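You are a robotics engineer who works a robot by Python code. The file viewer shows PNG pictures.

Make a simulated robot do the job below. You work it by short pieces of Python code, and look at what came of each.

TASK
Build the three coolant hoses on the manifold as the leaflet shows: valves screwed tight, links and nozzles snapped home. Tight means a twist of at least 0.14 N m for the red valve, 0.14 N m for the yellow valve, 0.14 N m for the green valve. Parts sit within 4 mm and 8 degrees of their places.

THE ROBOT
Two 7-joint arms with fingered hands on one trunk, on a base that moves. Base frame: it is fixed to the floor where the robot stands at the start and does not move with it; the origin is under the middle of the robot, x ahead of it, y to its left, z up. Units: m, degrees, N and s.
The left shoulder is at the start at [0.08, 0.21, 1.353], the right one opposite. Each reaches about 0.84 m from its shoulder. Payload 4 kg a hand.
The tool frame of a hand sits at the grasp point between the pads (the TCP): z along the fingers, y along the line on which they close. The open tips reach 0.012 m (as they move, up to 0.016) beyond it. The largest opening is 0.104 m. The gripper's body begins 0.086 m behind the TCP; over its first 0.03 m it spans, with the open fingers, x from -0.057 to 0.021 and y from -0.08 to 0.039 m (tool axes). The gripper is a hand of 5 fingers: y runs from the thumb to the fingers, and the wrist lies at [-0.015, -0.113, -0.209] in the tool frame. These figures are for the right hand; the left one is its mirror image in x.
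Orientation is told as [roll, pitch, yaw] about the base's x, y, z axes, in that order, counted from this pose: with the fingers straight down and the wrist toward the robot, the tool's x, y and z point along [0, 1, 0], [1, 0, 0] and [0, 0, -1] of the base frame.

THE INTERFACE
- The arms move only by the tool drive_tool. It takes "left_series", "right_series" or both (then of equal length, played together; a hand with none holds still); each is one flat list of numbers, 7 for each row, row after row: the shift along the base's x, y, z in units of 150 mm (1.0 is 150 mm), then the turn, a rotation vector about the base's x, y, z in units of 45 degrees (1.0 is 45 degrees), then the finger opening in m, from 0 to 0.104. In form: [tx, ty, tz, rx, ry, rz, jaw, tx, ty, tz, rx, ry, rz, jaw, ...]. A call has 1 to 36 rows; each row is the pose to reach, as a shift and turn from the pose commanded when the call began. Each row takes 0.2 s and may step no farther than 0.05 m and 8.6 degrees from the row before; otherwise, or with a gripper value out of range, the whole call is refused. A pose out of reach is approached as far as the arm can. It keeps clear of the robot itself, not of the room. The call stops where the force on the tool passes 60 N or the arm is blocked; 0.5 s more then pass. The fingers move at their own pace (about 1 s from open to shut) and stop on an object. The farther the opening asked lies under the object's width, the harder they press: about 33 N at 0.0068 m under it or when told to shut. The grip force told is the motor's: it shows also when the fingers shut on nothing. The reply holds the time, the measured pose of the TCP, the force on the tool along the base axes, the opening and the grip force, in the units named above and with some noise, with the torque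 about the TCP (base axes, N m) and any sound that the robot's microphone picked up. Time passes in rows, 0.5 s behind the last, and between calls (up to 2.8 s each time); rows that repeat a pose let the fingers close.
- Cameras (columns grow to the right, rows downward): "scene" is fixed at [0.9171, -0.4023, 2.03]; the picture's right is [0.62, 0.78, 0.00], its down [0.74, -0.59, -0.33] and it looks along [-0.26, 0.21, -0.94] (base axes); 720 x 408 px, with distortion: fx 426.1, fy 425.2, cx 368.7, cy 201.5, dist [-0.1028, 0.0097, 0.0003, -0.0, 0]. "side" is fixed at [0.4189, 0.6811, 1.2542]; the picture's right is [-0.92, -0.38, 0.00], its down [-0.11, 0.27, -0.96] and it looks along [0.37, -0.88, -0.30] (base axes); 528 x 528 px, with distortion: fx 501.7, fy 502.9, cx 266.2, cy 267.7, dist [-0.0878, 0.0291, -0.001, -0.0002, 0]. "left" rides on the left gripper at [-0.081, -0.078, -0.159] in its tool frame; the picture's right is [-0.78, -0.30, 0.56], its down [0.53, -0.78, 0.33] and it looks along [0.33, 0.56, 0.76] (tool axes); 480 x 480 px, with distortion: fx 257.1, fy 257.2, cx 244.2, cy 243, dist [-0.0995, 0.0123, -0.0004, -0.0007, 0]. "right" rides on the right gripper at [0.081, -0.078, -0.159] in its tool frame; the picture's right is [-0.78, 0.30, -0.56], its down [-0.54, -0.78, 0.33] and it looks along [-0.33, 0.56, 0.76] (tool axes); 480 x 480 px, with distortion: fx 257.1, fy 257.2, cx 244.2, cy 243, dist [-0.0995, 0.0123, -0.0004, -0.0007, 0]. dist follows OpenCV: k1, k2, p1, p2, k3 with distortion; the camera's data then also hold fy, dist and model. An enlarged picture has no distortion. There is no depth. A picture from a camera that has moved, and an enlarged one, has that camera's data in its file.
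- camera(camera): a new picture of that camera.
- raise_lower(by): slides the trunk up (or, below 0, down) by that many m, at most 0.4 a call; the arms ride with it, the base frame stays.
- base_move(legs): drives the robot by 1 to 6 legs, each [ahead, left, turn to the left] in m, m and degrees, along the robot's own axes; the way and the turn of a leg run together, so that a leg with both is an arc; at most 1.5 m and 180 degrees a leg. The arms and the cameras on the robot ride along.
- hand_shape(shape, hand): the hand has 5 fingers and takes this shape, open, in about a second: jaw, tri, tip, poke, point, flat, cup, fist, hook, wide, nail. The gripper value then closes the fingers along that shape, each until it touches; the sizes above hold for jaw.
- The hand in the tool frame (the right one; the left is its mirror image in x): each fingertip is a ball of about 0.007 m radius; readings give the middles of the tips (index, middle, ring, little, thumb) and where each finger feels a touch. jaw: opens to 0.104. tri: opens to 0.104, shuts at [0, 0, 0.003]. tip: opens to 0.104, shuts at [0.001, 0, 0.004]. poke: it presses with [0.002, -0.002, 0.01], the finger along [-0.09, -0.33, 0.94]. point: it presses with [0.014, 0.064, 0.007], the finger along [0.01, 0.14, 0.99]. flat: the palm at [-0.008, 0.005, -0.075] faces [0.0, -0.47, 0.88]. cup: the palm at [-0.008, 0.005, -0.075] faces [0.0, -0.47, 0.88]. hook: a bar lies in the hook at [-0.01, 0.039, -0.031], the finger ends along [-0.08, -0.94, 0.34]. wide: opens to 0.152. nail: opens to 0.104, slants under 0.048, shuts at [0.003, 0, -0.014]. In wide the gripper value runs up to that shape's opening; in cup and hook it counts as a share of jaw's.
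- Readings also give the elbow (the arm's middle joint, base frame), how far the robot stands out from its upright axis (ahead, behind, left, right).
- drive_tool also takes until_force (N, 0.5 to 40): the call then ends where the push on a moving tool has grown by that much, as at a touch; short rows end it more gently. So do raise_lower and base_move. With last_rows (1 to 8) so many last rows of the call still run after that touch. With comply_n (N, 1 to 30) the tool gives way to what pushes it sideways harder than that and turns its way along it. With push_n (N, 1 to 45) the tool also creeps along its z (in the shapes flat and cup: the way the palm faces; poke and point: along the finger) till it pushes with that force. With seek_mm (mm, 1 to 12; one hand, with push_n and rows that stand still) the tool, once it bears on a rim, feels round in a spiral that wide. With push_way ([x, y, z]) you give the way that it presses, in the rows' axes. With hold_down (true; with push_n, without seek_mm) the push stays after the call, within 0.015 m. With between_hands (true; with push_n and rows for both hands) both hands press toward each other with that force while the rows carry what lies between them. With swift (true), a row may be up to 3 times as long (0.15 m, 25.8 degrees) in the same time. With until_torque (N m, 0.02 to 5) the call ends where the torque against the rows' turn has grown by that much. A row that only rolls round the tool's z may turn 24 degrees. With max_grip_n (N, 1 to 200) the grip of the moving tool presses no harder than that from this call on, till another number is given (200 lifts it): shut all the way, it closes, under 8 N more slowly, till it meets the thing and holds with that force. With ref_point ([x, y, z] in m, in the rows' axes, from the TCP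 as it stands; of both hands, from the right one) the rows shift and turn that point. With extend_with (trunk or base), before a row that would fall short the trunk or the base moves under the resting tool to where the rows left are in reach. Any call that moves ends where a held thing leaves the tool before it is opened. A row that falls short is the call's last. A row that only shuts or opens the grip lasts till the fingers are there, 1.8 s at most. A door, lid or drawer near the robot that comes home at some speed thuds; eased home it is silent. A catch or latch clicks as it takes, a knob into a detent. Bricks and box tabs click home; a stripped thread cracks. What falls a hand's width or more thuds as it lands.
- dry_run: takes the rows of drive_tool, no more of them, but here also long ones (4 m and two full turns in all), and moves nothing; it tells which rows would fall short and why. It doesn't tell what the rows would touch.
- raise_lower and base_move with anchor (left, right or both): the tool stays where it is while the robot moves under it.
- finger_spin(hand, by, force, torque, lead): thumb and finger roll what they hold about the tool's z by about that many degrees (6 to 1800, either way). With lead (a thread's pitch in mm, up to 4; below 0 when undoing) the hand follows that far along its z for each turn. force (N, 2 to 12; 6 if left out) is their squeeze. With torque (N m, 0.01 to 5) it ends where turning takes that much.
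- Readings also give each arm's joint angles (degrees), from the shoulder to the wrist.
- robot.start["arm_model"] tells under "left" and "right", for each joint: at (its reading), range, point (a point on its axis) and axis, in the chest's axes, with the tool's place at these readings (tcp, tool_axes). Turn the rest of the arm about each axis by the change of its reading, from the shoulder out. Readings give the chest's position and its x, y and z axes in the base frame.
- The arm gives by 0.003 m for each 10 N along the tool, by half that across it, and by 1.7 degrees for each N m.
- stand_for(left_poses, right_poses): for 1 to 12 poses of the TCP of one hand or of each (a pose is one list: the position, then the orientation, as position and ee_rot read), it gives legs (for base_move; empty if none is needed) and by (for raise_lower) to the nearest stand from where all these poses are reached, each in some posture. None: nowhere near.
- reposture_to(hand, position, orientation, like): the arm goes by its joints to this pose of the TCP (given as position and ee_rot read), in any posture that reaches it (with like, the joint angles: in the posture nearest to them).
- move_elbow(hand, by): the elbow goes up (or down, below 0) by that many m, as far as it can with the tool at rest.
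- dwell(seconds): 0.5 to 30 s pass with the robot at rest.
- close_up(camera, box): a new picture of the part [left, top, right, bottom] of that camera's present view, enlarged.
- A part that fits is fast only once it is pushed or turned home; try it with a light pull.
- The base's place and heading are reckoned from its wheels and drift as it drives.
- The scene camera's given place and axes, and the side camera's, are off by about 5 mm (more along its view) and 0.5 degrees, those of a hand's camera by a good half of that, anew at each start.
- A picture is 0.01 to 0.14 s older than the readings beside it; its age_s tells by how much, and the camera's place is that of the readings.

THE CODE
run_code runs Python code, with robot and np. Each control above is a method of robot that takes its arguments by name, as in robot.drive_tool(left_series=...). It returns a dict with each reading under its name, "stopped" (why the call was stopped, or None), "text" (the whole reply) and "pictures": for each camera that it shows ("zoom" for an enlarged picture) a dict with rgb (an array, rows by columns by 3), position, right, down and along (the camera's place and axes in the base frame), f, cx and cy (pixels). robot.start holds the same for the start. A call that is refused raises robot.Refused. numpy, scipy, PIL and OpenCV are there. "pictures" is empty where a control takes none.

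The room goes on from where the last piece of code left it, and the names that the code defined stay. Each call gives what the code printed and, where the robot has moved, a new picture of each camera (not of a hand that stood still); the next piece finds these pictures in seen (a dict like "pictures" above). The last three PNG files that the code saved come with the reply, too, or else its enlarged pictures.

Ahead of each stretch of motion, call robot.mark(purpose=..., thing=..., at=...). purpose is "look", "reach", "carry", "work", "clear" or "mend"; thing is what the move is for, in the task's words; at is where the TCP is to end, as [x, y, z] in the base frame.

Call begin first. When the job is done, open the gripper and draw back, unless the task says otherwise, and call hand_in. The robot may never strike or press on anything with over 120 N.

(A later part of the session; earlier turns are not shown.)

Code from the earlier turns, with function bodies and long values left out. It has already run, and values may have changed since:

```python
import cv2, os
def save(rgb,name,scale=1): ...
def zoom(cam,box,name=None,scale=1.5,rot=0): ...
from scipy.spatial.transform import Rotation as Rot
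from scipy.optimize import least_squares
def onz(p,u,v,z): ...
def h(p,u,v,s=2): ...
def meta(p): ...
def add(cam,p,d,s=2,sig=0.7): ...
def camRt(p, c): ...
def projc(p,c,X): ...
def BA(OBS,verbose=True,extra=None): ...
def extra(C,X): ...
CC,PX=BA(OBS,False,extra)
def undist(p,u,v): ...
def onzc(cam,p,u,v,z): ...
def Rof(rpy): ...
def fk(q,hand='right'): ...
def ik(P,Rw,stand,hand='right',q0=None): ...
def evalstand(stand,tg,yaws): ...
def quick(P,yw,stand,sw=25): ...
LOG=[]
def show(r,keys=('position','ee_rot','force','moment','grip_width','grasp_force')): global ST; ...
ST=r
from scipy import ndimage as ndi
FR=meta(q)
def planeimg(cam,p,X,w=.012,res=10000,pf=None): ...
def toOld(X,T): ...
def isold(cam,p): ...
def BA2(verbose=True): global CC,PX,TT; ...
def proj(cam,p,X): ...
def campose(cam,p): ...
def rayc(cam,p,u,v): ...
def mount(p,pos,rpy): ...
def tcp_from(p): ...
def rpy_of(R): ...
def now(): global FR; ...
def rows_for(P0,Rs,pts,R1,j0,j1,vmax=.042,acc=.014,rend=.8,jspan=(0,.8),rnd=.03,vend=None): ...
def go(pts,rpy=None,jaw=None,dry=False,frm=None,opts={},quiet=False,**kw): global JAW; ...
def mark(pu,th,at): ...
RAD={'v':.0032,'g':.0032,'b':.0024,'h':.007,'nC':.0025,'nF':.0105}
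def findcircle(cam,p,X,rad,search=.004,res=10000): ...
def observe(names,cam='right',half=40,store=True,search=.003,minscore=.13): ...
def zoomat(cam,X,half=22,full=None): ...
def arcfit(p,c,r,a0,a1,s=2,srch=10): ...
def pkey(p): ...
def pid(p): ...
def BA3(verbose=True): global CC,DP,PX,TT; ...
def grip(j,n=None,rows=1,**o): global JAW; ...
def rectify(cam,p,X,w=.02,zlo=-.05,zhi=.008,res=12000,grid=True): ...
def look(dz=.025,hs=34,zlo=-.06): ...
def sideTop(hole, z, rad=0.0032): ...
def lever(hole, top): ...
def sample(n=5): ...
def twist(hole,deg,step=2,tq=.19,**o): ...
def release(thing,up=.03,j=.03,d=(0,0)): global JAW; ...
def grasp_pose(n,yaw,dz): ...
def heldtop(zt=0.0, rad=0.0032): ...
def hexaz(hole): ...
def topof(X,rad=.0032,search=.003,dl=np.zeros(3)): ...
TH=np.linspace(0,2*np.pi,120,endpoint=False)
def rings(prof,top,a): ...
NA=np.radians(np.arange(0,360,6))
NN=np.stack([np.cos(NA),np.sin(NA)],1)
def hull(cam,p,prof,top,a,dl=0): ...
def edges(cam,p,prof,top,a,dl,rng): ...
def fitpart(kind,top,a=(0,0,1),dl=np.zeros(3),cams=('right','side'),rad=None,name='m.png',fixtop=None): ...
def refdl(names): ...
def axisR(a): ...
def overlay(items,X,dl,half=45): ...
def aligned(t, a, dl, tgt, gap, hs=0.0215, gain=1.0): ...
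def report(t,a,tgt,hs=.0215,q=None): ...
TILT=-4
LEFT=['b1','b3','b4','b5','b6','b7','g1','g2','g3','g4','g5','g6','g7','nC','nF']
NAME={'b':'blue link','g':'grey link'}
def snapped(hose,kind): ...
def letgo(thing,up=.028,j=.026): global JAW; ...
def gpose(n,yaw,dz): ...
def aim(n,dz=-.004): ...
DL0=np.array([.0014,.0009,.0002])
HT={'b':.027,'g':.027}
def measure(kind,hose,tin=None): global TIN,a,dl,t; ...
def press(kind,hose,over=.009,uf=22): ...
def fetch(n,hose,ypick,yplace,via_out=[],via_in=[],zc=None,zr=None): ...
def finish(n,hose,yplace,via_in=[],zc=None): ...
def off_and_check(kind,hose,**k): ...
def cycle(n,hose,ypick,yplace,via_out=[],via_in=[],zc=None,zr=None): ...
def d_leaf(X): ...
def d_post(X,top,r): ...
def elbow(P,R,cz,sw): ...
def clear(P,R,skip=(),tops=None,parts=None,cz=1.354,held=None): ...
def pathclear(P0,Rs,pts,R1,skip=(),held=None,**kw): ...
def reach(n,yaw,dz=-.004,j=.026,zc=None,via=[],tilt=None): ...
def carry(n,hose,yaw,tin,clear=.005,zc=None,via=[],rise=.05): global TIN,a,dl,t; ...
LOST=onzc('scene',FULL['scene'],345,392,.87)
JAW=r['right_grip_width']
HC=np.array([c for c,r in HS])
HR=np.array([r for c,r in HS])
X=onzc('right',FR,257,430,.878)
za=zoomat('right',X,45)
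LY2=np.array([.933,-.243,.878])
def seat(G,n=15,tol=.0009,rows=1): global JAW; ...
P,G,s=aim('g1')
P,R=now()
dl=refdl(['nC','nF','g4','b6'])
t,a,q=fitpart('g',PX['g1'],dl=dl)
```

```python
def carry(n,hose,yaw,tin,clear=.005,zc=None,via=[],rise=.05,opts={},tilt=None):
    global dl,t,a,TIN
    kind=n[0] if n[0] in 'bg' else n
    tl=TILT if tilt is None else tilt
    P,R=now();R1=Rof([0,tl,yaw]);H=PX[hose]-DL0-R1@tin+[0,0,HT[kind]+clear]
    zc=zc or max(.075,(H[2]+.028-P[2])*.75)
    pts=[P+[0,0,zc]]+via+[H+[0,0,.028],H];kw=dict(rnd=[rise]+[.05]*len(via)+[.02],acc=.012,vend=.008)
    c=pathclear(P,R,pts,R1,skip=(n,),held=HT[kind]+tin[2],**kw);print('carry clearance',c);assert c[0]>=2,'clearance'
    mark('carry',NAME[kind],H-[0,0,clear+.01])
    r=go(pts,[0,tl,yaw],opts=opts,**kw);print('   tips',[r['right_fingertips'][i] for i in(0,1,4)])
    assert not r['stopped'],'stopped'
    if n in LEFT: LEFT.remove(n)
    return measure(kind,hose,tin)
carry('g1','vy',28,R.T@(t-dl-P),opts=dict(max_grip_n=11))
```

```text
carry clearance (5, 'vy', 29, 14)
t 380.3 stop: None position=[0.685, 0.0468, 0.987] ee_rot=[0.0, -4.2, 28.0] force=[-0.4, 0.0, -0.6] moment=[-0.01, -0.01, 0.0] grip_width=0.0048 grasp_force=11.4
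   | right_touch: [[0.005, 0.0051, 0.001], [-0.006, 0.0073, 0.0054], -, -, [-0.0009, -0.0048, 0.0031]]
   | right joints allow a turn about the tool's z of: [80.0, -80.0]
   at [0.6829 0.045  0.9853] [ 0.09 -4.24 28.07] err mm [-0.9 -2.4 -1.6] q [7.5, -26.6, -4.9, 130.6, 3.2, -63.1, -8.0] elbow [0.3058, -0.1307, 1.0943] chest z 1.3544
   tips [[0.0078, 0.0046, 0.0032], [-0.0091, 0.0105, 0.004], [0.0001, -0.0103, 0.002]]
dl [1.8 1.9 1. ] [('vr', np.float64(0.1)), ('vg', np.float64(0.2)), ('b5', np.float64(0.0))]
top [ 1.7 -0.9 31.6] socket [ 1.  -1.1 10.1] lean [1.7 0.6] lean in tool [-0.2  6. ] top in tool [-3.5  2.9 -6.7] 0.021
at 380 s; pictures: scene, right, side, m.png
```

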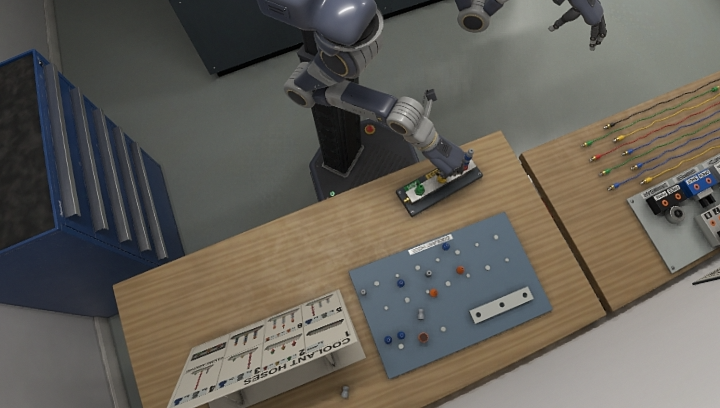

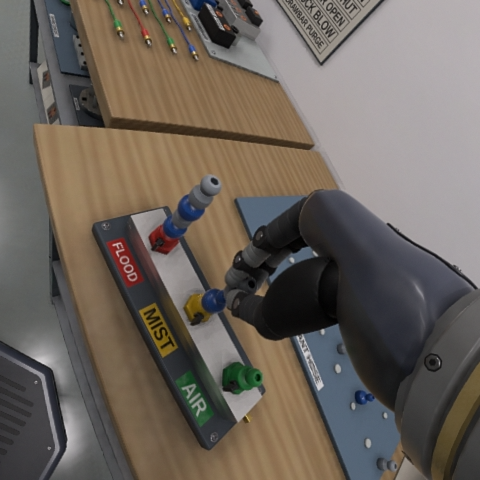

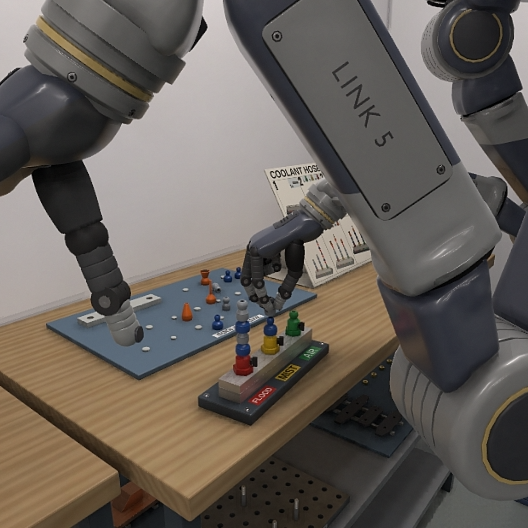

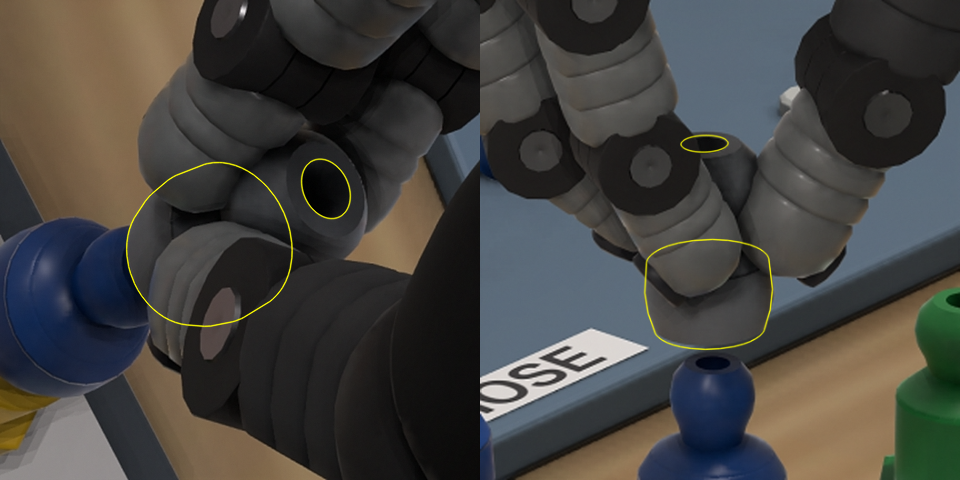

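```python
ok=press('g','vy');print([ST['right_fingertips'][i] for i in(0,1,4)])
if ok:
    snapped('vy','g');off_and_check('g','vy',j=.028);print(ST['right_fingertips'])
```

```text
t 382.7 stop: None position=[0.6825, 0.0471, 0.9697] force=[-3.0, -3.7, 16.4] grip_width=0.0059 grasp_force=11.4
   | right_touch: [[0.005, 0.003, 0.0011], [-0.0047, 0.0069, 0.0074], -, -, [-0.0012, -0.0056, 0.0047]]
   | right joints allow a turn about the tool's z of: [140.0, -90.0]
   | heard: snap
dl [1.5 1.2 0.1] [('vr', np.float64(0.2)), ('vg', np.float64(0.3))]
top [-0.1  0.3 17. ] socket [ 0.1 -0.4 -4.5] lean [-0.6  1.8] lean in tool [1.6 6.9] top in tool [-3.3  2.9 -7.8] 0.016
HOME
[[0.0078, 0.0046, 0.0032], [-0.0088, 0.01, 0.0026], [-0.0006, -0.01, 0.0021]]
t 385.0 stop: None position=[0.6838, 0.0464, 0.9974] force=[-0.3, 0.3, -0.5] grip_width=0.0281
   | right joints allow a turn about the tool's z of: [80.0, -80.0]
top at (np.float64(72.3), -0.07, np.float64(0.39)) expected 72.29
[[0.0087, 0.02, 0.0027], [-0.0087, 0.021, 0.0036], [-0.0255, -0.007, -0.0549], [-0.0366, -0.0078, -0.0618], [-0.0008, -0.022, 0.0031]]
at 385 s; pictures: scene, right, side, m.png
```

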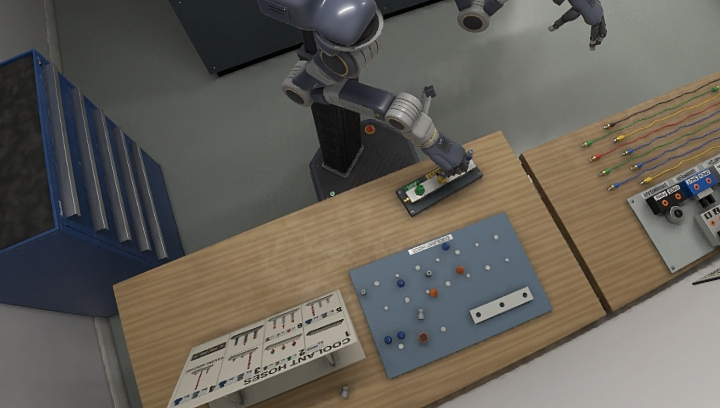

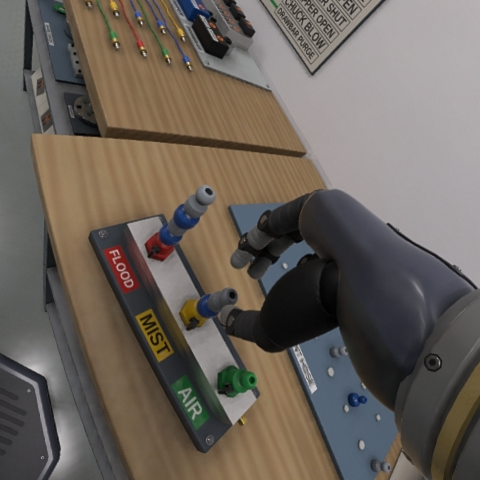

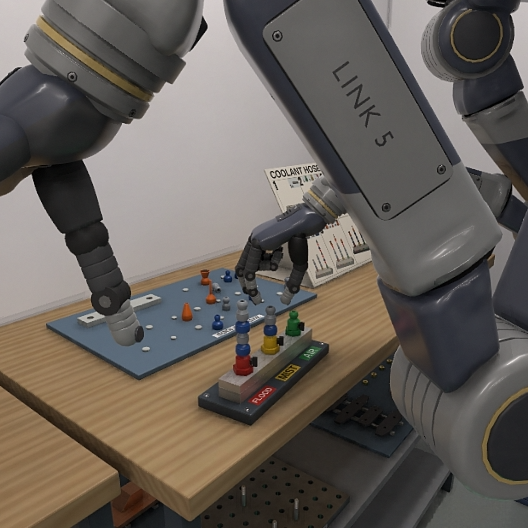

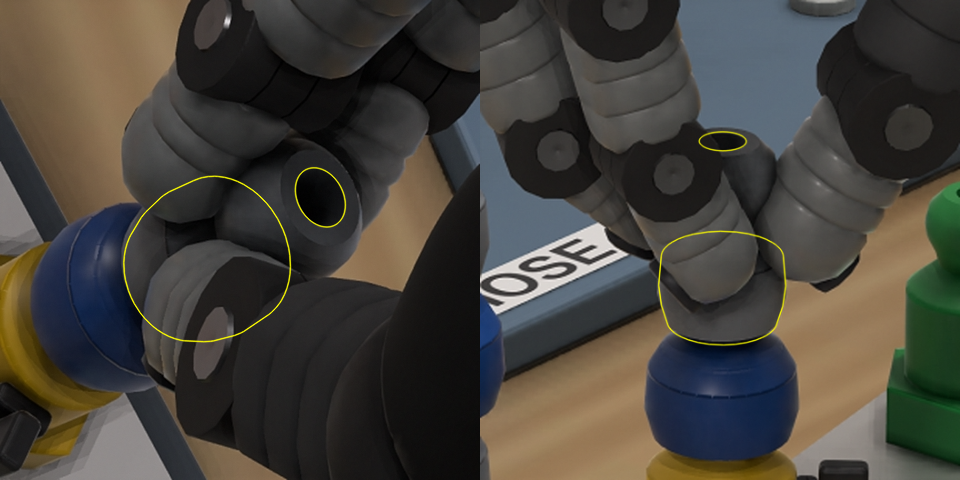

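```python
PIN=np.array([.0007,.0025,0]);TILT=-4.5
def grab(n,ypick,dz=-.005,force=11,**k):
    reach(n,ypick,dz=dz,j=JAW,**k)
    P,G,s=aim(n,dz)
    assert s>.2 and np.linalg.norm(P-G)<.0055,'aim'
    seat(P+(G-P)*.9,force)
    tch=ST.get('right_touch') or [None]*5
    P,R=now();off,s=heldtop(dz-.001,RAD.get(n,RAD.get(n[0])));print('held top',(off*1000).round(1),round(s,2))
    assert tch[0] and tch[1] and tch[4] and ST['right_grasp_force']>5,'grip'
    return off
print([(y,clear(*gpose('b3',y,-.005),skip=('b3',))[:3]) for y in(-35,-25,-15,-5)])
off=grab('b3',-18,dz=-.004)
carry('b3','vy',28,off)
```

```text
[(-35, (7, 'b4', 25)), (-25, (11, 'b4', 25)), (-15, (14, 'b4', 25)), (-5, (17, 'b4', 10))]
reach clearance (10, 'vy', 10, 0)
t 389.2 stop: None position=[0.9402, -0.3188, 0.8894] ee_rot=[-0.1, -4.6, -18.0] force=[-0.3, 0.8, -0.4] moment=[0.02, -0.01, 0.01] grip_width=0.0281 grasp_force=0.0
   | right joints allow a turn about the tool's z of: [110.0, -70.0]
   at [ 0.9406 -0.3174  0.8914] [  0.05  -4.58 -18.04] err mm [ 0.3 -0.3 -0.7] q [38.2, 27.7, 27.1, 63.5, 4.9, -49.9, -26.4] elbow [0.5723, -0.1072, 1.0785] chest z 1.3531
dl [0.  0.6 0.1] [('b3', np.float64(0.1)), ('nF', np.float64(0.1))]
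aim err [-1.1 -0.6 -0.8] 0.31
t 390.7 stop: None force=[-0.6, 0.7, 2.1] grip_width=0.0052 grasp_force=5.0
   | right_touch: [[0.0061, 0.0063, 0.0055], [-0.0041, 0.0065, 0.0122], -, -, [-0.0001, -0.0079, 0.0079]]
   | right joints allow a turn about the tool's z of: [110.0, -70.0]
   tips [[0.009, 0.0092, 0.0036], [-0.0085, 0.0102, 0.0038], [0.0005, -0.0117, 0.0031]]
held top [ 1.1  0.9 -5. ] 0.3
Traceback (most recent call last):
  File "code66", line 13, in <module>
    off=grab('b3',-18,dz=-.004)
  File "code66", line 10, in grab
    assert tch[0] and tch[1] and tch[4] and ST['right_grasp_force']>5,'grip'
           ^^^^^^^^^^^^^^^^^^^^^^^^^^^^^^^^^^^^^^^^^^^^^^^^^^^^^^^^^^
AssertionError: grip
at 391 s; pictures: scene, right, side, p.png
```

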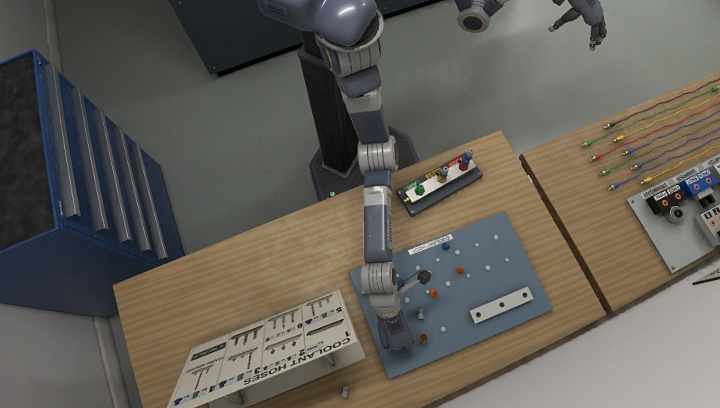

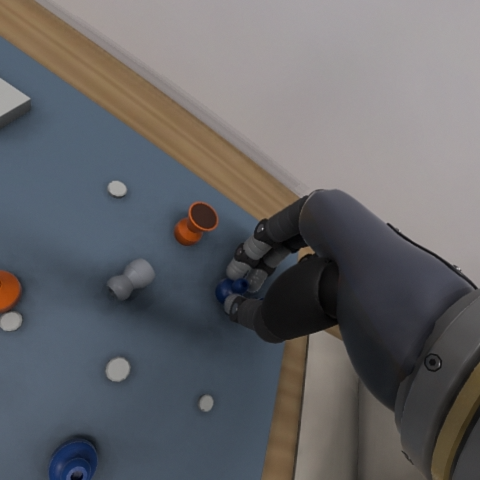

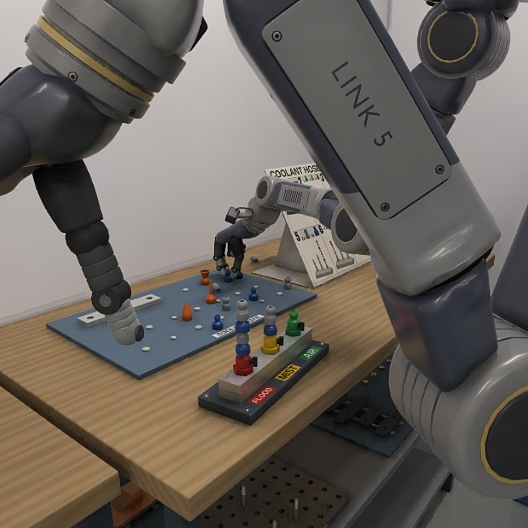

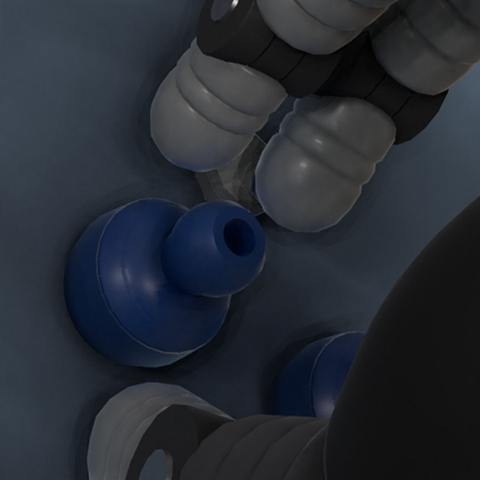

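```python
P,R=now();mark('carry','blue link',PX['vy']+[0,0,.012])
r=robot.drive_tool(right_series=[0,0,.0012/.15,0,0,0,0, 0,0,.0024/.15,0,0,0,0]);show(r);print([r['right_fingertips'][i] for i in(0,1,4)])
P,R=now();dl=refdl(['nF','b5','g4','nC'])
t,a,q=fitpart('b',PX['b3'],dl=dl);report(t,a,PX['b3'],q=q)
```

```text
t 391.6 stop: None position=[0.9419, -0.3168, 0.8939] ee_rot=[-0.1, -4.5, -18.0] force=[-0.7, 0.2, 1.1] moment=[-0.04, -0.02, -0.02] grip_width=0.0011 grasp_force=10.7
   | right_touch: [[0.0062, 0.0059, 0.0053], [-0.0049, 0.0049, 0.009], -, -, [0.0, -0.0049, 0.0037]]
   | right joints allow a turn about the tool's z of: [110.0, -70.0]
[[0.01, 0.0076, 0.0051], [-0.0085, 0.0064, 0.0039], [-0.0008, -0.0093, 0.0034]]
dl [1.5 0.9 0.7] [('nF', np.float64(0.1))]
top [-0. -0.  1.] socket [ -0.1   1.3 -20.5] lean [ 0.2 -3.5] lean in tool [-3.2  5.8] top in tool [-0.1  2.4 -3.5] 0.046
at 392 s; pictures: scene, right, side, m.png
```

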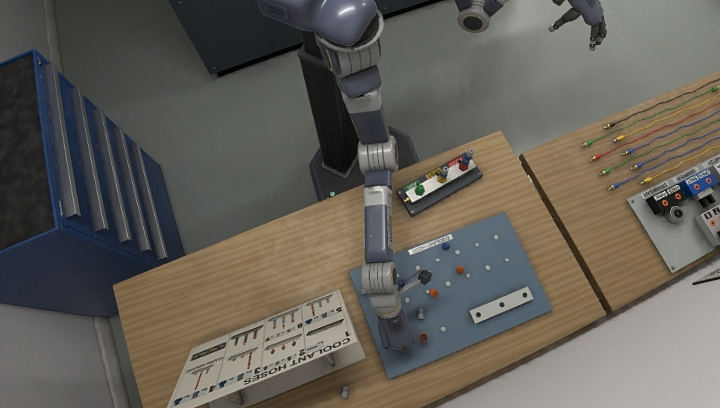

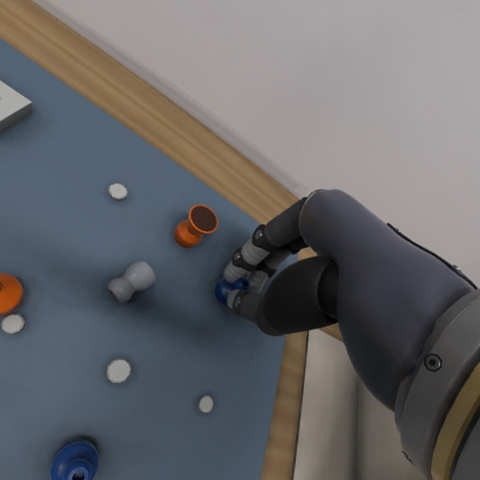

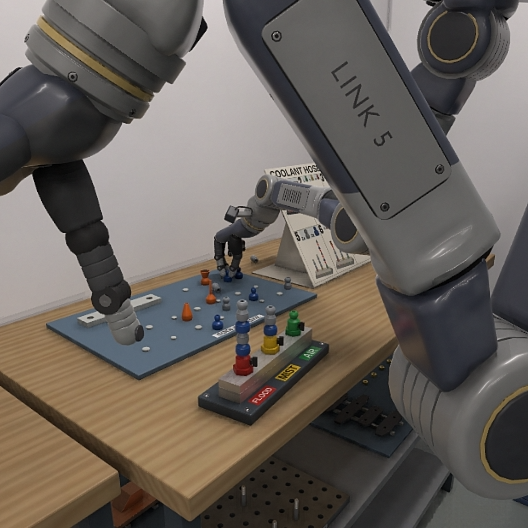

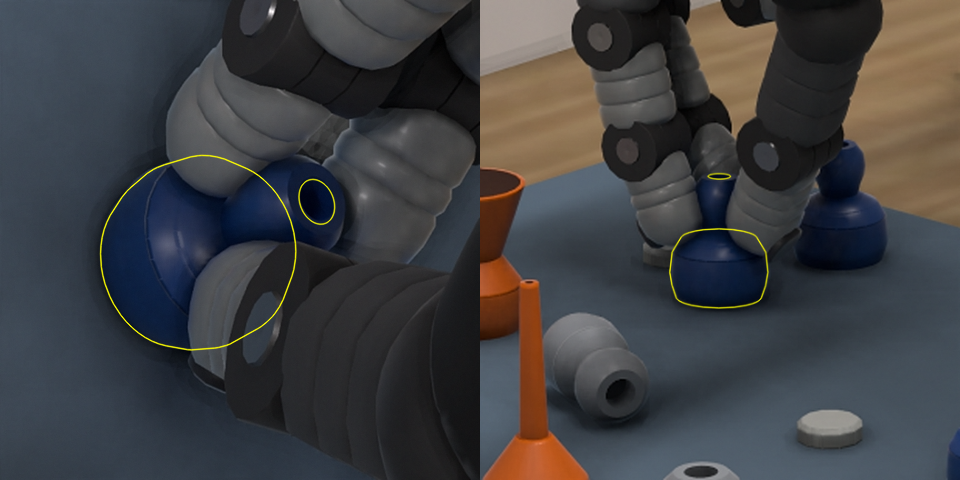

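```python
def put(n,hose,yplace,tin,**k):
    kind=n[0]
    q=carry(n,hose,yplace,tin,**k)
    e=t-a*.0215-PX[hose]
    assert q<.08 and np.linalg.norm(e[:2])<.005 and np.degrees(np.linalg.norm(a[:2]))<6.5,'hover'
    assert press(kind,hose),'press'
    snapped(hose,kind);off_and_check(kind,hose,j=.028)
put('b3','vy',28,np.array([-.001,.002,-.0035]))
```

```text
carry clearance (5, 'vy', 29, 17)
t 396.2 stop: None position=[0.6834, 0.043, 1.0082] ee_rot=[0.0, -4.2, 28.1] force=[1.4, 0.3, -0.5] moment=[0.0, 0.02, -0.01] grip_width=0.0001 grasp_force=7.6
   | right_touch: [[0.007, 0.0066, 0.0049], [-0.004, 0.0045, 0.0034], -, -, [0.0005, -0.0026, 0.0036]]
   | right joints allow a turn about the tool's z of: [70.0, -70.0]
   at [0.6827 0.0432 1.0086] [-0.03 -4.26 28.1 ] err mm [-0.7 -1.9  1.9] q [8.8, -24.5, -5.8, 134.2, 3.2, -68.8, -8.2] elbow [0.3154, -0.124, 1.089] chest z 1.3529
   tips [[0.01, 0.0076, 0.0051], [-0.0085, 0.0064, 0.0039], [-0.0016, -0.0079, 0.0027]]
dl [ 1.5  2.3 -0.1] [('vr', np.float64(0.1)), ('vg', np.float64(0.1)), ('g4', np.float64(0.1)), ('b5', np.float64(0.2))]
top [ 0.9  1.7 33.3] socket [-1.1  1.8 11.9] lean [ 5.5 -0.4] lean in tool [-3.   8.9] top in tool [ 0.2  4.4 -3.1] 0.03
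t 398.6 stop: None position=[0.6826, 0.042, 0.9902] force=[-1.8, -0.2, 14.6] grip_width=0.0009 grasp_force=11.4
   | right_touch: [[0.0075, 0.0049, 0.0052], [-0.0049, 0.0041, 0.0079], -, -, [-0.0016, -0.0042, 0.0039]]
   | right joints allow a turn about the tool's z of: [20.0, -80.0]
   | heard: snap
dl [0.7 1.5 0. ] [('vr', np.float64(0.1)), ('vg', np.float64(0.2)), ('g4', np.float64(0.2)), ('b5', np.float64(0.1))]
top [ 1.1 -0.3 16.8] socket [ 0.5 -0.3 -4.7] lean [1.6 0.1] lean in tool [-3.7 11.2] top in tool [-0.1  4.9 -3.5] 0.058
HOME
t 400.7 stop: None position=[0.6827, 0.0437, 1.0151] force=[0.2, 0.7, 0.1] grip_width=0.0284
   | right joints allow a turn about the tool's z of: [150.0, -70.0]
top at (np.float64(89.27), -0.11, np.float64(0.41)) expected 89.3
at 401 s; pictures: scene, right, side, m.png
```

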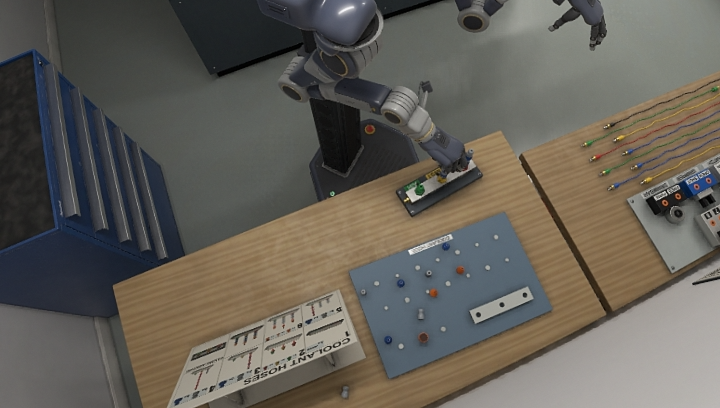

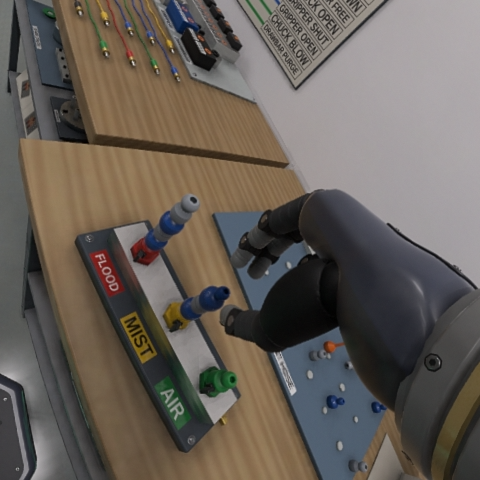

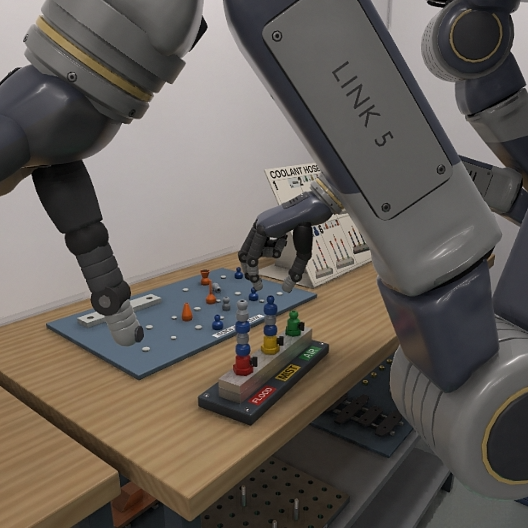

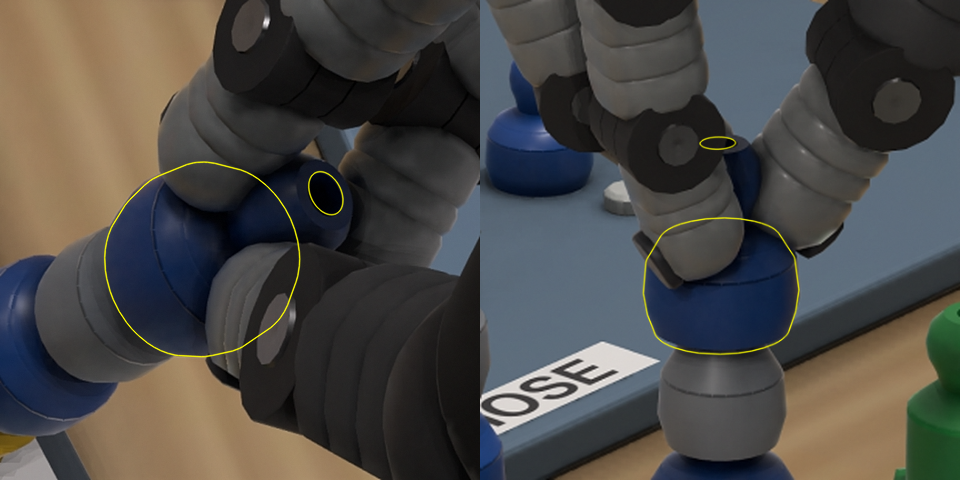

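```python
GFULL=[(5.2,0),(6.9,-2.1),(7.6,-5),(7.0,-8),(8.4,-17.3),(8.75,-21.5),(8.4,-24.3),(7.6,-27)]
def frameA(a):
    a=np.array(a,float)/np.linalg.norm(a);u=np.cross(a,[.3,.2,.9] if abs(a[2])<.8 else [1.,0,0]);u/=np.linalg.norm(u);return np.stack([u,np.cross(a,u),a],1)
def ringsA(prof,c,a,z0=-13.25):
    L=np.array([[r*np.cos(TH),r*np.sin(TH),np.full_like(TH,z-z0)] for r,z in prof]).transpose(0,2,1).reshape(-1,3)/1000
    return L@frameA(a).T+c
def fitfree(c,a,cams,dl=np.zeros(3),prof=GFULL,name='m.png',zfix=None,rngs=((3,.6),(2,.3),(1.2,.15),(.7,.1),(.5,.1)),skip=()):
    c=np.array(c,float);F0=frameA(a);V=[]
    for cam in cams:
        d_=dl if cam=='right' else np.zeros(3);p=zoomat(cam,c-d_,{'right':36,'side':22,'scene':14}[cam]);V.append((cam,p,d_))
        p['_g']=ndi.gaussian_filter(np.log(np.asarray(p['rgb']).astype(float)+15),(.9,.9,0))
    un=lambda x:(x[:3]/1000,F0@np.array([x[3]/15,x[4]/15,1])/np.linalg.norm([x[3]/15,x[4]/15,1]))
    def hl(cam,p,d_,x):
        uv=proj(cam,p,ringsA(prof,*un(x))-d_);d=uv@NN.T;i=d.argmax(0);return uv[i],d.max(0),i//len(TH)
    x=np.r_[c*1000,0,0];x00=x.copy()
    for rng,fs in rngs:
        E=[]
        for cam,p,d_ in V:
            pts,sup,lv=hl(cam,p,d_,x);R_,t_=campose(cam,p);ppm=p['f']/((c-t_)@R_[:,2])/1000;o=np.arange(-rng*ppm,rng*ppm,.2);e=[]
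            for k in range(len(NA)):
                if lv[k] in skip: continue
                xy=pts[k]+o[:,None,None]*NN[k]+np.array([-.7,0,.7])[None,:,None]*np.array([-NN[k,1],NN[k,0]])
                v=np.stack([ndi.map_coordinates(p['_g'][...,ch],[xy[...,1],xy[...,0]],order=1).mean(1) for ch in range(3)],-1)
                d=np.linalg.norm(np.gradient(v,axis=0),axis=1)*np.exp(-.5*(o/(rng*ppm))**2);j=d.argmax()
                if 0<j<len(o)-1: e.append((k,sup[k]+o[j]))
            E.append((e,ppm))
        def res(x):
            r=[]
            for (cam,p,d_),(e,ppm) in zip(V,E): sup=hl(cam,p,d_,x)[1];r+=[(sup[k]-s)/ppm for k,s in e]
            if zfix is not None: r+=[(x[2]-zfix*1000)*.3,(un(x)[1][2]+.06)*3]*10
            return np.r_[r,(x-x00)*.03]
        s=least_squares(res,x,loss='cauchy',f_scale=fs);x=s.x
    ims=[]
    for cam,p,d_ in V:
        im=np.ascontiguousarray(np.asarray(p['rgb']).astype('uint8'))
        cv2.polylines(im,[(hl(cam,p,d_,x)[0]*16).astype('int32')],True,(255,255,0),1,cv2.LINE_AA,4)
        if im.shape[1]>im.shape[0]: m_=(im.shape[1]-im.shape[0])//2;im=im[:,m_:m_+im.shape[0]]
        ims.append(cv2.resize(im,(480,480)))
    if name: save(np.hstack(ims),name)
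    return (*un(x),round(float(np.median(np.abs(s.fun))),3))
azv=lambda d:np.array([np.cos(np.radians(d)),np.sin(np.radians(d)),0])
azof=lambda v:round(float(np.degrees(np.arctan2(v[1],v[0]))),1)
c2_,a2_,q=fitfree(LY2,azv(140),('scene','side'),name='a.png',zfix=.878);print(c2_.round(4),azof(a2_),np.degrees(a2_[2]).round(1),q)
c3_,a3_,q=fitfree(LOST,azv(135),('scene','side'),name='b.png');print(c3_.round(4),azof(a3_),np.degrees(a3_[2]).round(1),q)
for dy in(0,-10):
  for tl in(-2,5,10,15):
    y=azof(a2_)-90+dy;R=Rof([0,tl,y]);P=c2_-R@np.array([-.0005,.001,.004]);q_,e_,el=ik(P,R,(.2965,.076,24.35,1.354),q0=np.array([35,25,20,65,40,-70,-80.]))
    print(y,tl,clear(P,R),clear(P+[0,0,.04],R)[:2],q_.round(0),round(e_,1))
```

```text
[ 0.9352 -0.2418  0.8786] 135.6 -2.2 0.072
[ 0.9641 -0.5151  0.8685] 134.6 5.5 0.129
45.599999999999994 -2 (3, 'leaf', 20, np.float64(0.55)) (12, 'leaf') [ 51.  41.  15.  40.  30. -78. -89.] 0.0
45.599999999999994 5 (19, 'nF', 5, np.float64(0.549)) (30, 'leaf') [ 49.  42.  12.  41.  24. -77. -84.] 0.0
45.599999999999994 10 (19, 'nF', 5, np.float64(0.551)) (34, 'nF') [ 48.  44.  10.  40.  20. -77. -80.] 0.0
45.599999999999994 15 (18, 'nF', 5, np.float64(0.554)) (34, 'nF') [ 46.  45.   7.  38.  16. -77. -76.] 0.0
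35.599999999999994 -2 (19, 'leaf', 20, np.float64(0.531)) (30, 'leaf') [ 48.  36.  18.  48.  28. -74. -80.] 0.0
35.599999999999994 5 (18, 'nF', 4, np.float64(0.534)) (32, 'nF') [ 46.  39.  15.  47.  22. -74. -74.] 0.0
35.599999999999994 10 (17, 'nF', 4, np.float64(0.539)) (32, 'nF') [ 46.  41.  12.  45.  17. -75. -70.] 0.0
35.599999999999994 15 (16, 'nF', 6, np.float64(0.545)) (31, 'nF') [ 45.  43.  10.  42.  13. -75. -66.] 0.0
at 401 s; pictures: a.png, b.png
```

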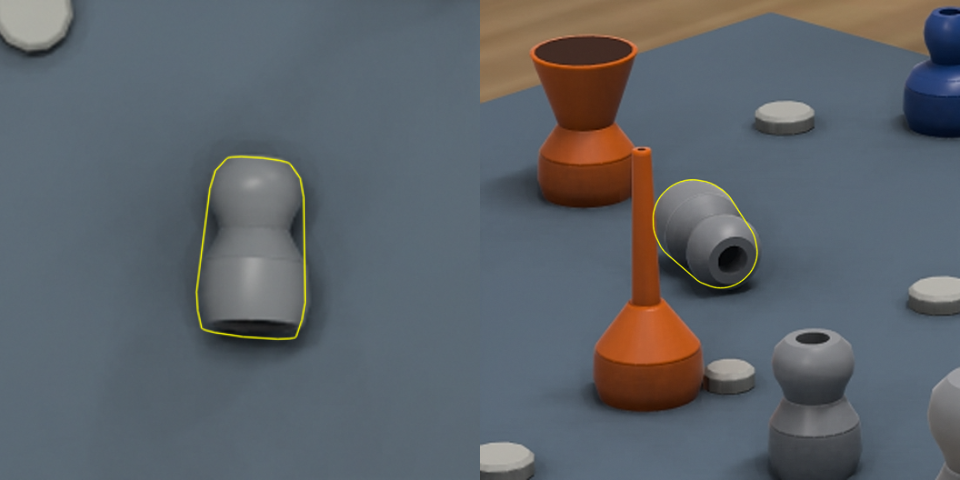

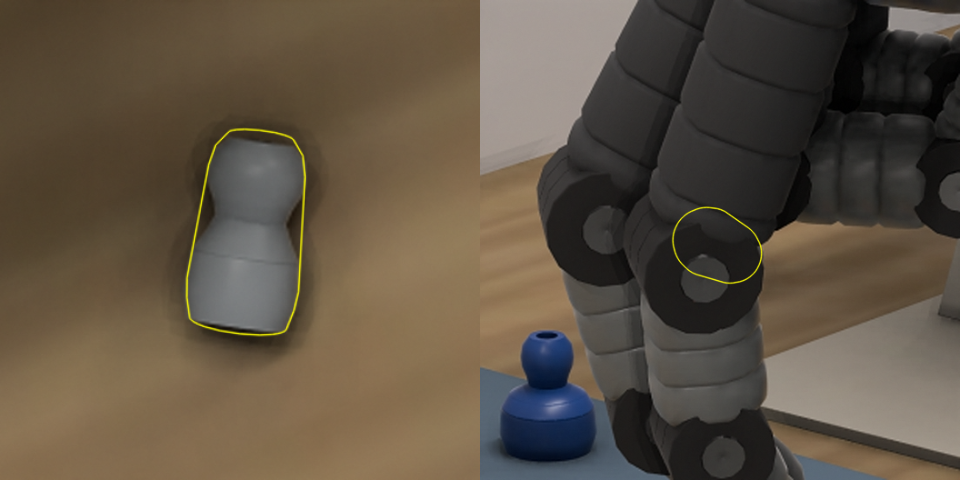

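```python
def Rlevel(al,up=1):
    z=azv(al);x=np.array([0,0,up*1.]);return np.stack([x,np.cross(z,x),z],1)
STAND=(.2965,.076,24.35,1.354)
for al in(110,120,130,140,150):
    R=Rlevel(al);P=PX['vy']+[0,0,.004]-R@np.array([0,.001,.004])
    q_,e_,el=ik(P,R,STAND,q0=np.array([45,25,20,90,60,-70,-60.]))
    print(al,clear(P,R,skip=('vy',)),q_.round(0),round(e_,1),el.round(2),'low',(P+HC@R.T)[:,2].__sub__(HR).min().round(3))
Rg=Rof([0,-1,42]);G=c2_-Rg@np.array([-.0005,.0015,.004])-DL0
P,R=now();H=PX['vy']+[0,0,.03]
def dryposes(poses):
    P,R=now();rows=[]
    for p_,R_ in poses: rows+=list((p_-P)/.15)+list(np.degrees(Rot.from_matrix(R_@R.T).as_rotvec())/45)+[JAW]
    print(robot.dry_run(right_series=[float(x) for x in rows])['text'].split('\nright fingertips')[0])
dryposes([(G+[0,0,.07],Rg),(G,Rg),(G+[0,0,.09],Rg),(H+[.03,-.03,.02],Rlevel(132)),(H,Rlevel(132)),(H-[0,0,.035],Rlevel(132))])
```

```text
110 (21, 'vg', 15, np.float64(0.434)) [ 40.  -9.  11.  80.  88. -99. -19.] 0.0 [ 0.03 -0.17  1.06] low 0.927
120 (30, 'vg', 5, np.float64(0.456)) [  37.   -1.   12.   74.   85. -107.  -18.] 0.0 [ 0.06 -0.19  1.05] low 0.927
130 (38, 'vg', 13, np.float64(0.478)) [  42.    6.    3.   67.   82. -113.  -19.] 0.0 [ 0.09 -0.22  1.05] low 0.927
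140 (42, 'vr', 25, np.float64(0.5)) [  62.   14.  -29.   60.   89. -113.  -20.] 0.0 [ 0.09 -0.26  1.06] low 0.927
150 (37, 'vr', 26, np.float64(0.522)) [  62.   23.  -44.   52.   98. -113.  -22.] 0.0 [ 0.11 -0.31  1.07] low 0.927
every row is in reach
at 401 s; pictures: scene, side
```

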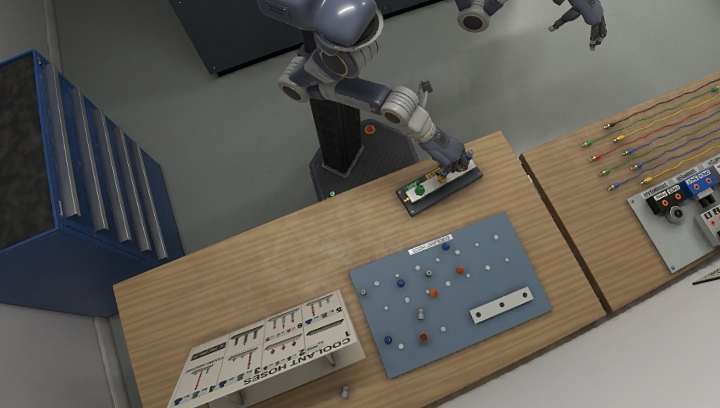

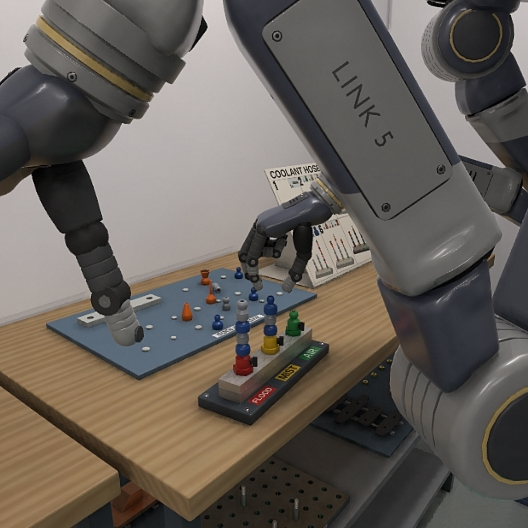

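```python
P,R=now();d=(G-P)*[1,1,0];d/=np.linalg.norm(d)
pts=[P+d*.07,G+[0,0,.075],G+[0,0,.022]];kw=dict(rnd=[.035,.035],vend=.008,rend=.72)
c=pathclear(P,R,pts,Rg,**kw);print(c);assert c[0]>=2
mark('mend','grey link lying on the mat',G)
go(pts,[0,-1,42],JAW,**kw)
P,R=now();dl=refdl(['nF','b5','g4','nC','b6','g7','b4'])
c2_,a2_,q=fitfree(c2_,azv(138),('right',),dl=dl,zfix=.878);print(c2_.round(4),azof(a2_),np.degrees(a2_[2]).round(1),q,'in tool',(R.T@(c2_-dl-P)*1000).round(1))
```

```text
(12, 'vy', 10, 0)
t 404.5 stop: None position=[0.934, -0.2469, 0.9043] ee_rot=[-0.1, -1.0, 42.0] force=[-0.2, 0.4, 0.2] moment=[0.01, 0.0, 0.01] grip_width=0.0284 grasp_force=0.1
   | right joints allow a turn about the tool's z of: [170.0, -30.0]
   at [ 0.9334 -0.2458  0.9045] [-2.000e-02 -1.030e+00  4.184e+01] err mm [ 1.1 -2.4  0.1] q [44.1, 40.9, 28.0, 48.3, 20.2, -81.8, -86.5] elbow [0.6295, -0.1366, 1.1164] chest z 1.3534
dl [ 1.1  0.2 -0. ] [('b5', np.float64(0.2)), ('g4', np.float64(0.2)), ('nC', np.float64(0.4)), ('b6', np.float64(0.2)), ('b4', np.float64(0.6))]
[ 0.9347 -0.241   0.8779] 138.6 -3.4 0.042 in tool [ 3.3  2.8 26.5]
at 405 s; pictures: scene, right, side, m.png
```

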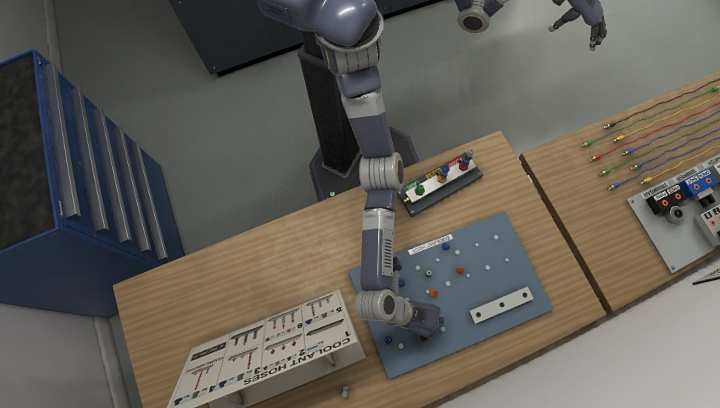

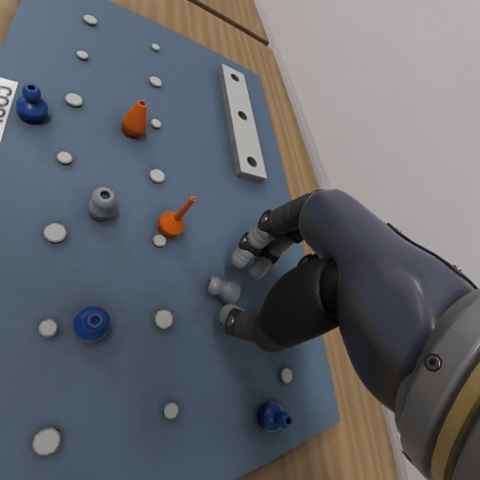

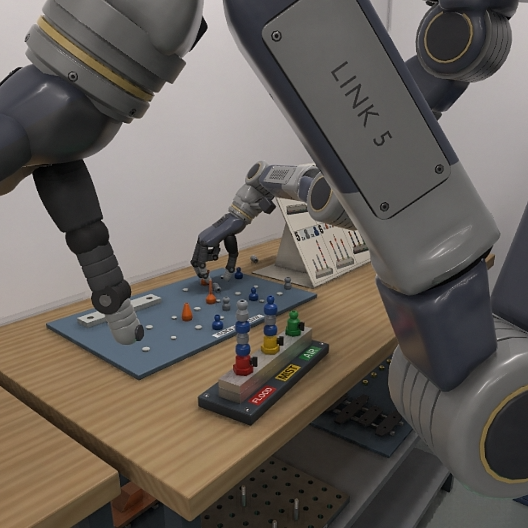

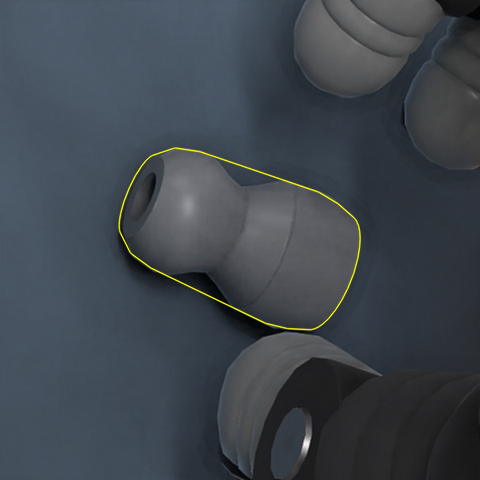

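```python
Rg=Rof([0,-1,45]);G=c2_-dl-Rg@np.array([-.0003,.0013,.004])
go([G+[0,0,.011],G-[0,0,.002]],[0,-1,45],JAW,rnd=.003,vmax=.004,acc=.004,rend=.5,opts=dict(until_force=1.5))
P,R=now();dl=refdl(['nF','b5','g4','nC','b6','b4'])
c2_,a2_,q=fitfree(c2_,a2_,('right',),dl=dl,zfix=.878);ct=R.T@(c2_-dl-P);print(c2_.round(4),azof(a2_),q,'in tool',(ct*1000).round(1))
```

```text
t 406.5 stop: stopped in row 7 (right hand): the force on the tool changed by as much as was asked; the commanded pose now lies on the row's line, as far along as the tool got position=[0.933, -0.2422, 0.8823] ee_rot=[-0.1, -0.9, 44.9] force=[0.0, 0.1, 0.6] moment=[-0.05, 0.01, 0.02] grip_width=0.0284 grasp_force=0.0
   | right_touch: [-, -, -, -, [0.0039, -0.025, 0.0112]]
   | right joints allow a turn about the tool's z of: [170.0, -30.0]
   | stopped in row 7 (right hand): the force on the tool changed by as much as was asked; the commanded pose now lies on the row's line, as far along as the tool got
   at [ 0.932  -0.2429  0.8847] [ 3.000e-02 -9.400e-01  4.506e+01] err mm [-0.5 -0.9  4.7] q [45.2, 41.6, 27.3, 42.8, 20.5, -79.6, -90.8] elbow [0.627, -0.1409, 1.117] chest z 1.3534
dl [ 1.8  0.9 -1.6] [('b5', np.float64(0.2)), ('g4', np.float64(0.2)), ('nC', np.float64(0.3)), ('b6', np.float64(0.3)), ('b4', np.float64(0.7))]
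[ 0.9349 -0.2412  0.878 ] 138.8 0.043 in tool [-0.1  1.3  5.1]
at 407 s; pictures: scene, right, side, m.png
```

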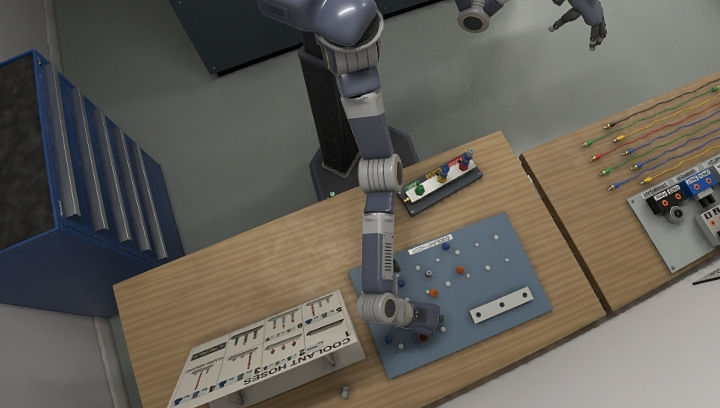

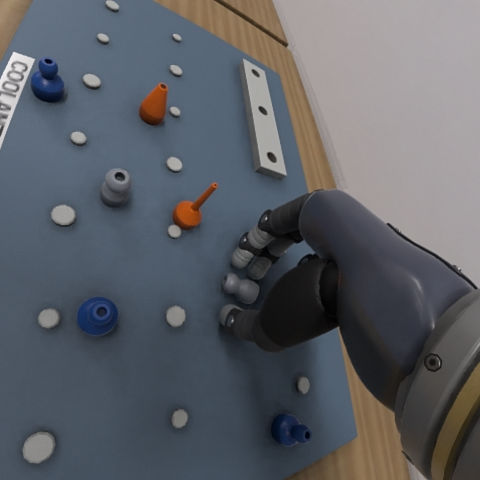

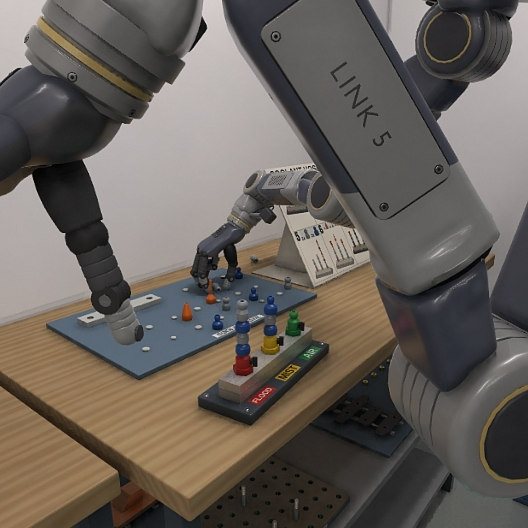

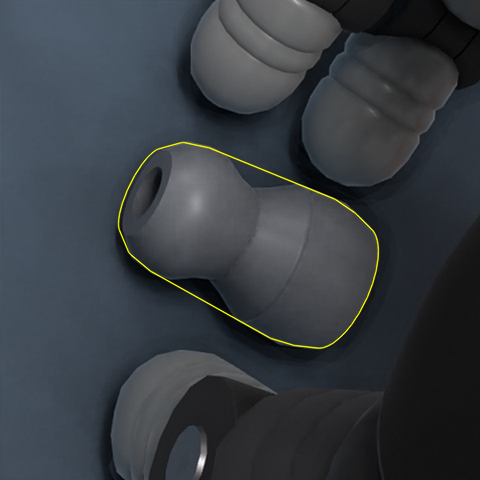

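```python
r=robot.drive_tool(right_series=[0,0,0,0,0,0,0]*2,max_grip_n=10);JAW=0;show(r);print([r['right_fingertips'][i] for i in(0,1,4)])
P,R=now();dl=refdl(['nF','b5','g4','nC','b6','b4'])
c2_,a2_,q=fitfree(c2_,a2_,('right',),dl=dl,zfix=.878);ct=R.T@(c2_-dl-P);at=R.T@a2_;print(c2_.round(4),azof(a2_),q,'in tool',(ct*1000).round(1),at.round(3))
```

```text
t 408.0 stop: None position=[0.9326, -0.242, 0.8825] ee_rot=[-0.1, -0.9, 44.9] force=[-0.8, 0.4, 0.8] moment=[0.0, -0.01, 0.02] grip_width=0.0073 grasp_force=10.4
   | right_mean force: [-0.48, -0.5, 1.18]
   | right_touch: [[0.008, 0.0046, 0.0045], [-0.0091, 0.0082, 0.0036], -, -, [-0.001, -0.0081, 0.004]]
   | right joints allow a turn about the tool's z of: [170.0, -30.0]
[[0.0079, 0.0094, 0.0035], [-0.0097, 0.0132, 0.0041], [0.0009, -0.012, 0.002]]
dl [ 1.7  0.9 -1.6] [('b5', np.float64(0.1)), ('g4', np.float64(0.1)), ('nC', np.float64(0.3)), ('b6', np.float64(0.3)), ('b4', np.float64(0.6))]
[ 0.9339 -0.2431  0.8779] 144.0 0.116 in tool [-1.2 -0.7  5.3] [ 0.988 -0.154 -0.024]
at 408 s; pictures: scene, right, side, m.png
```

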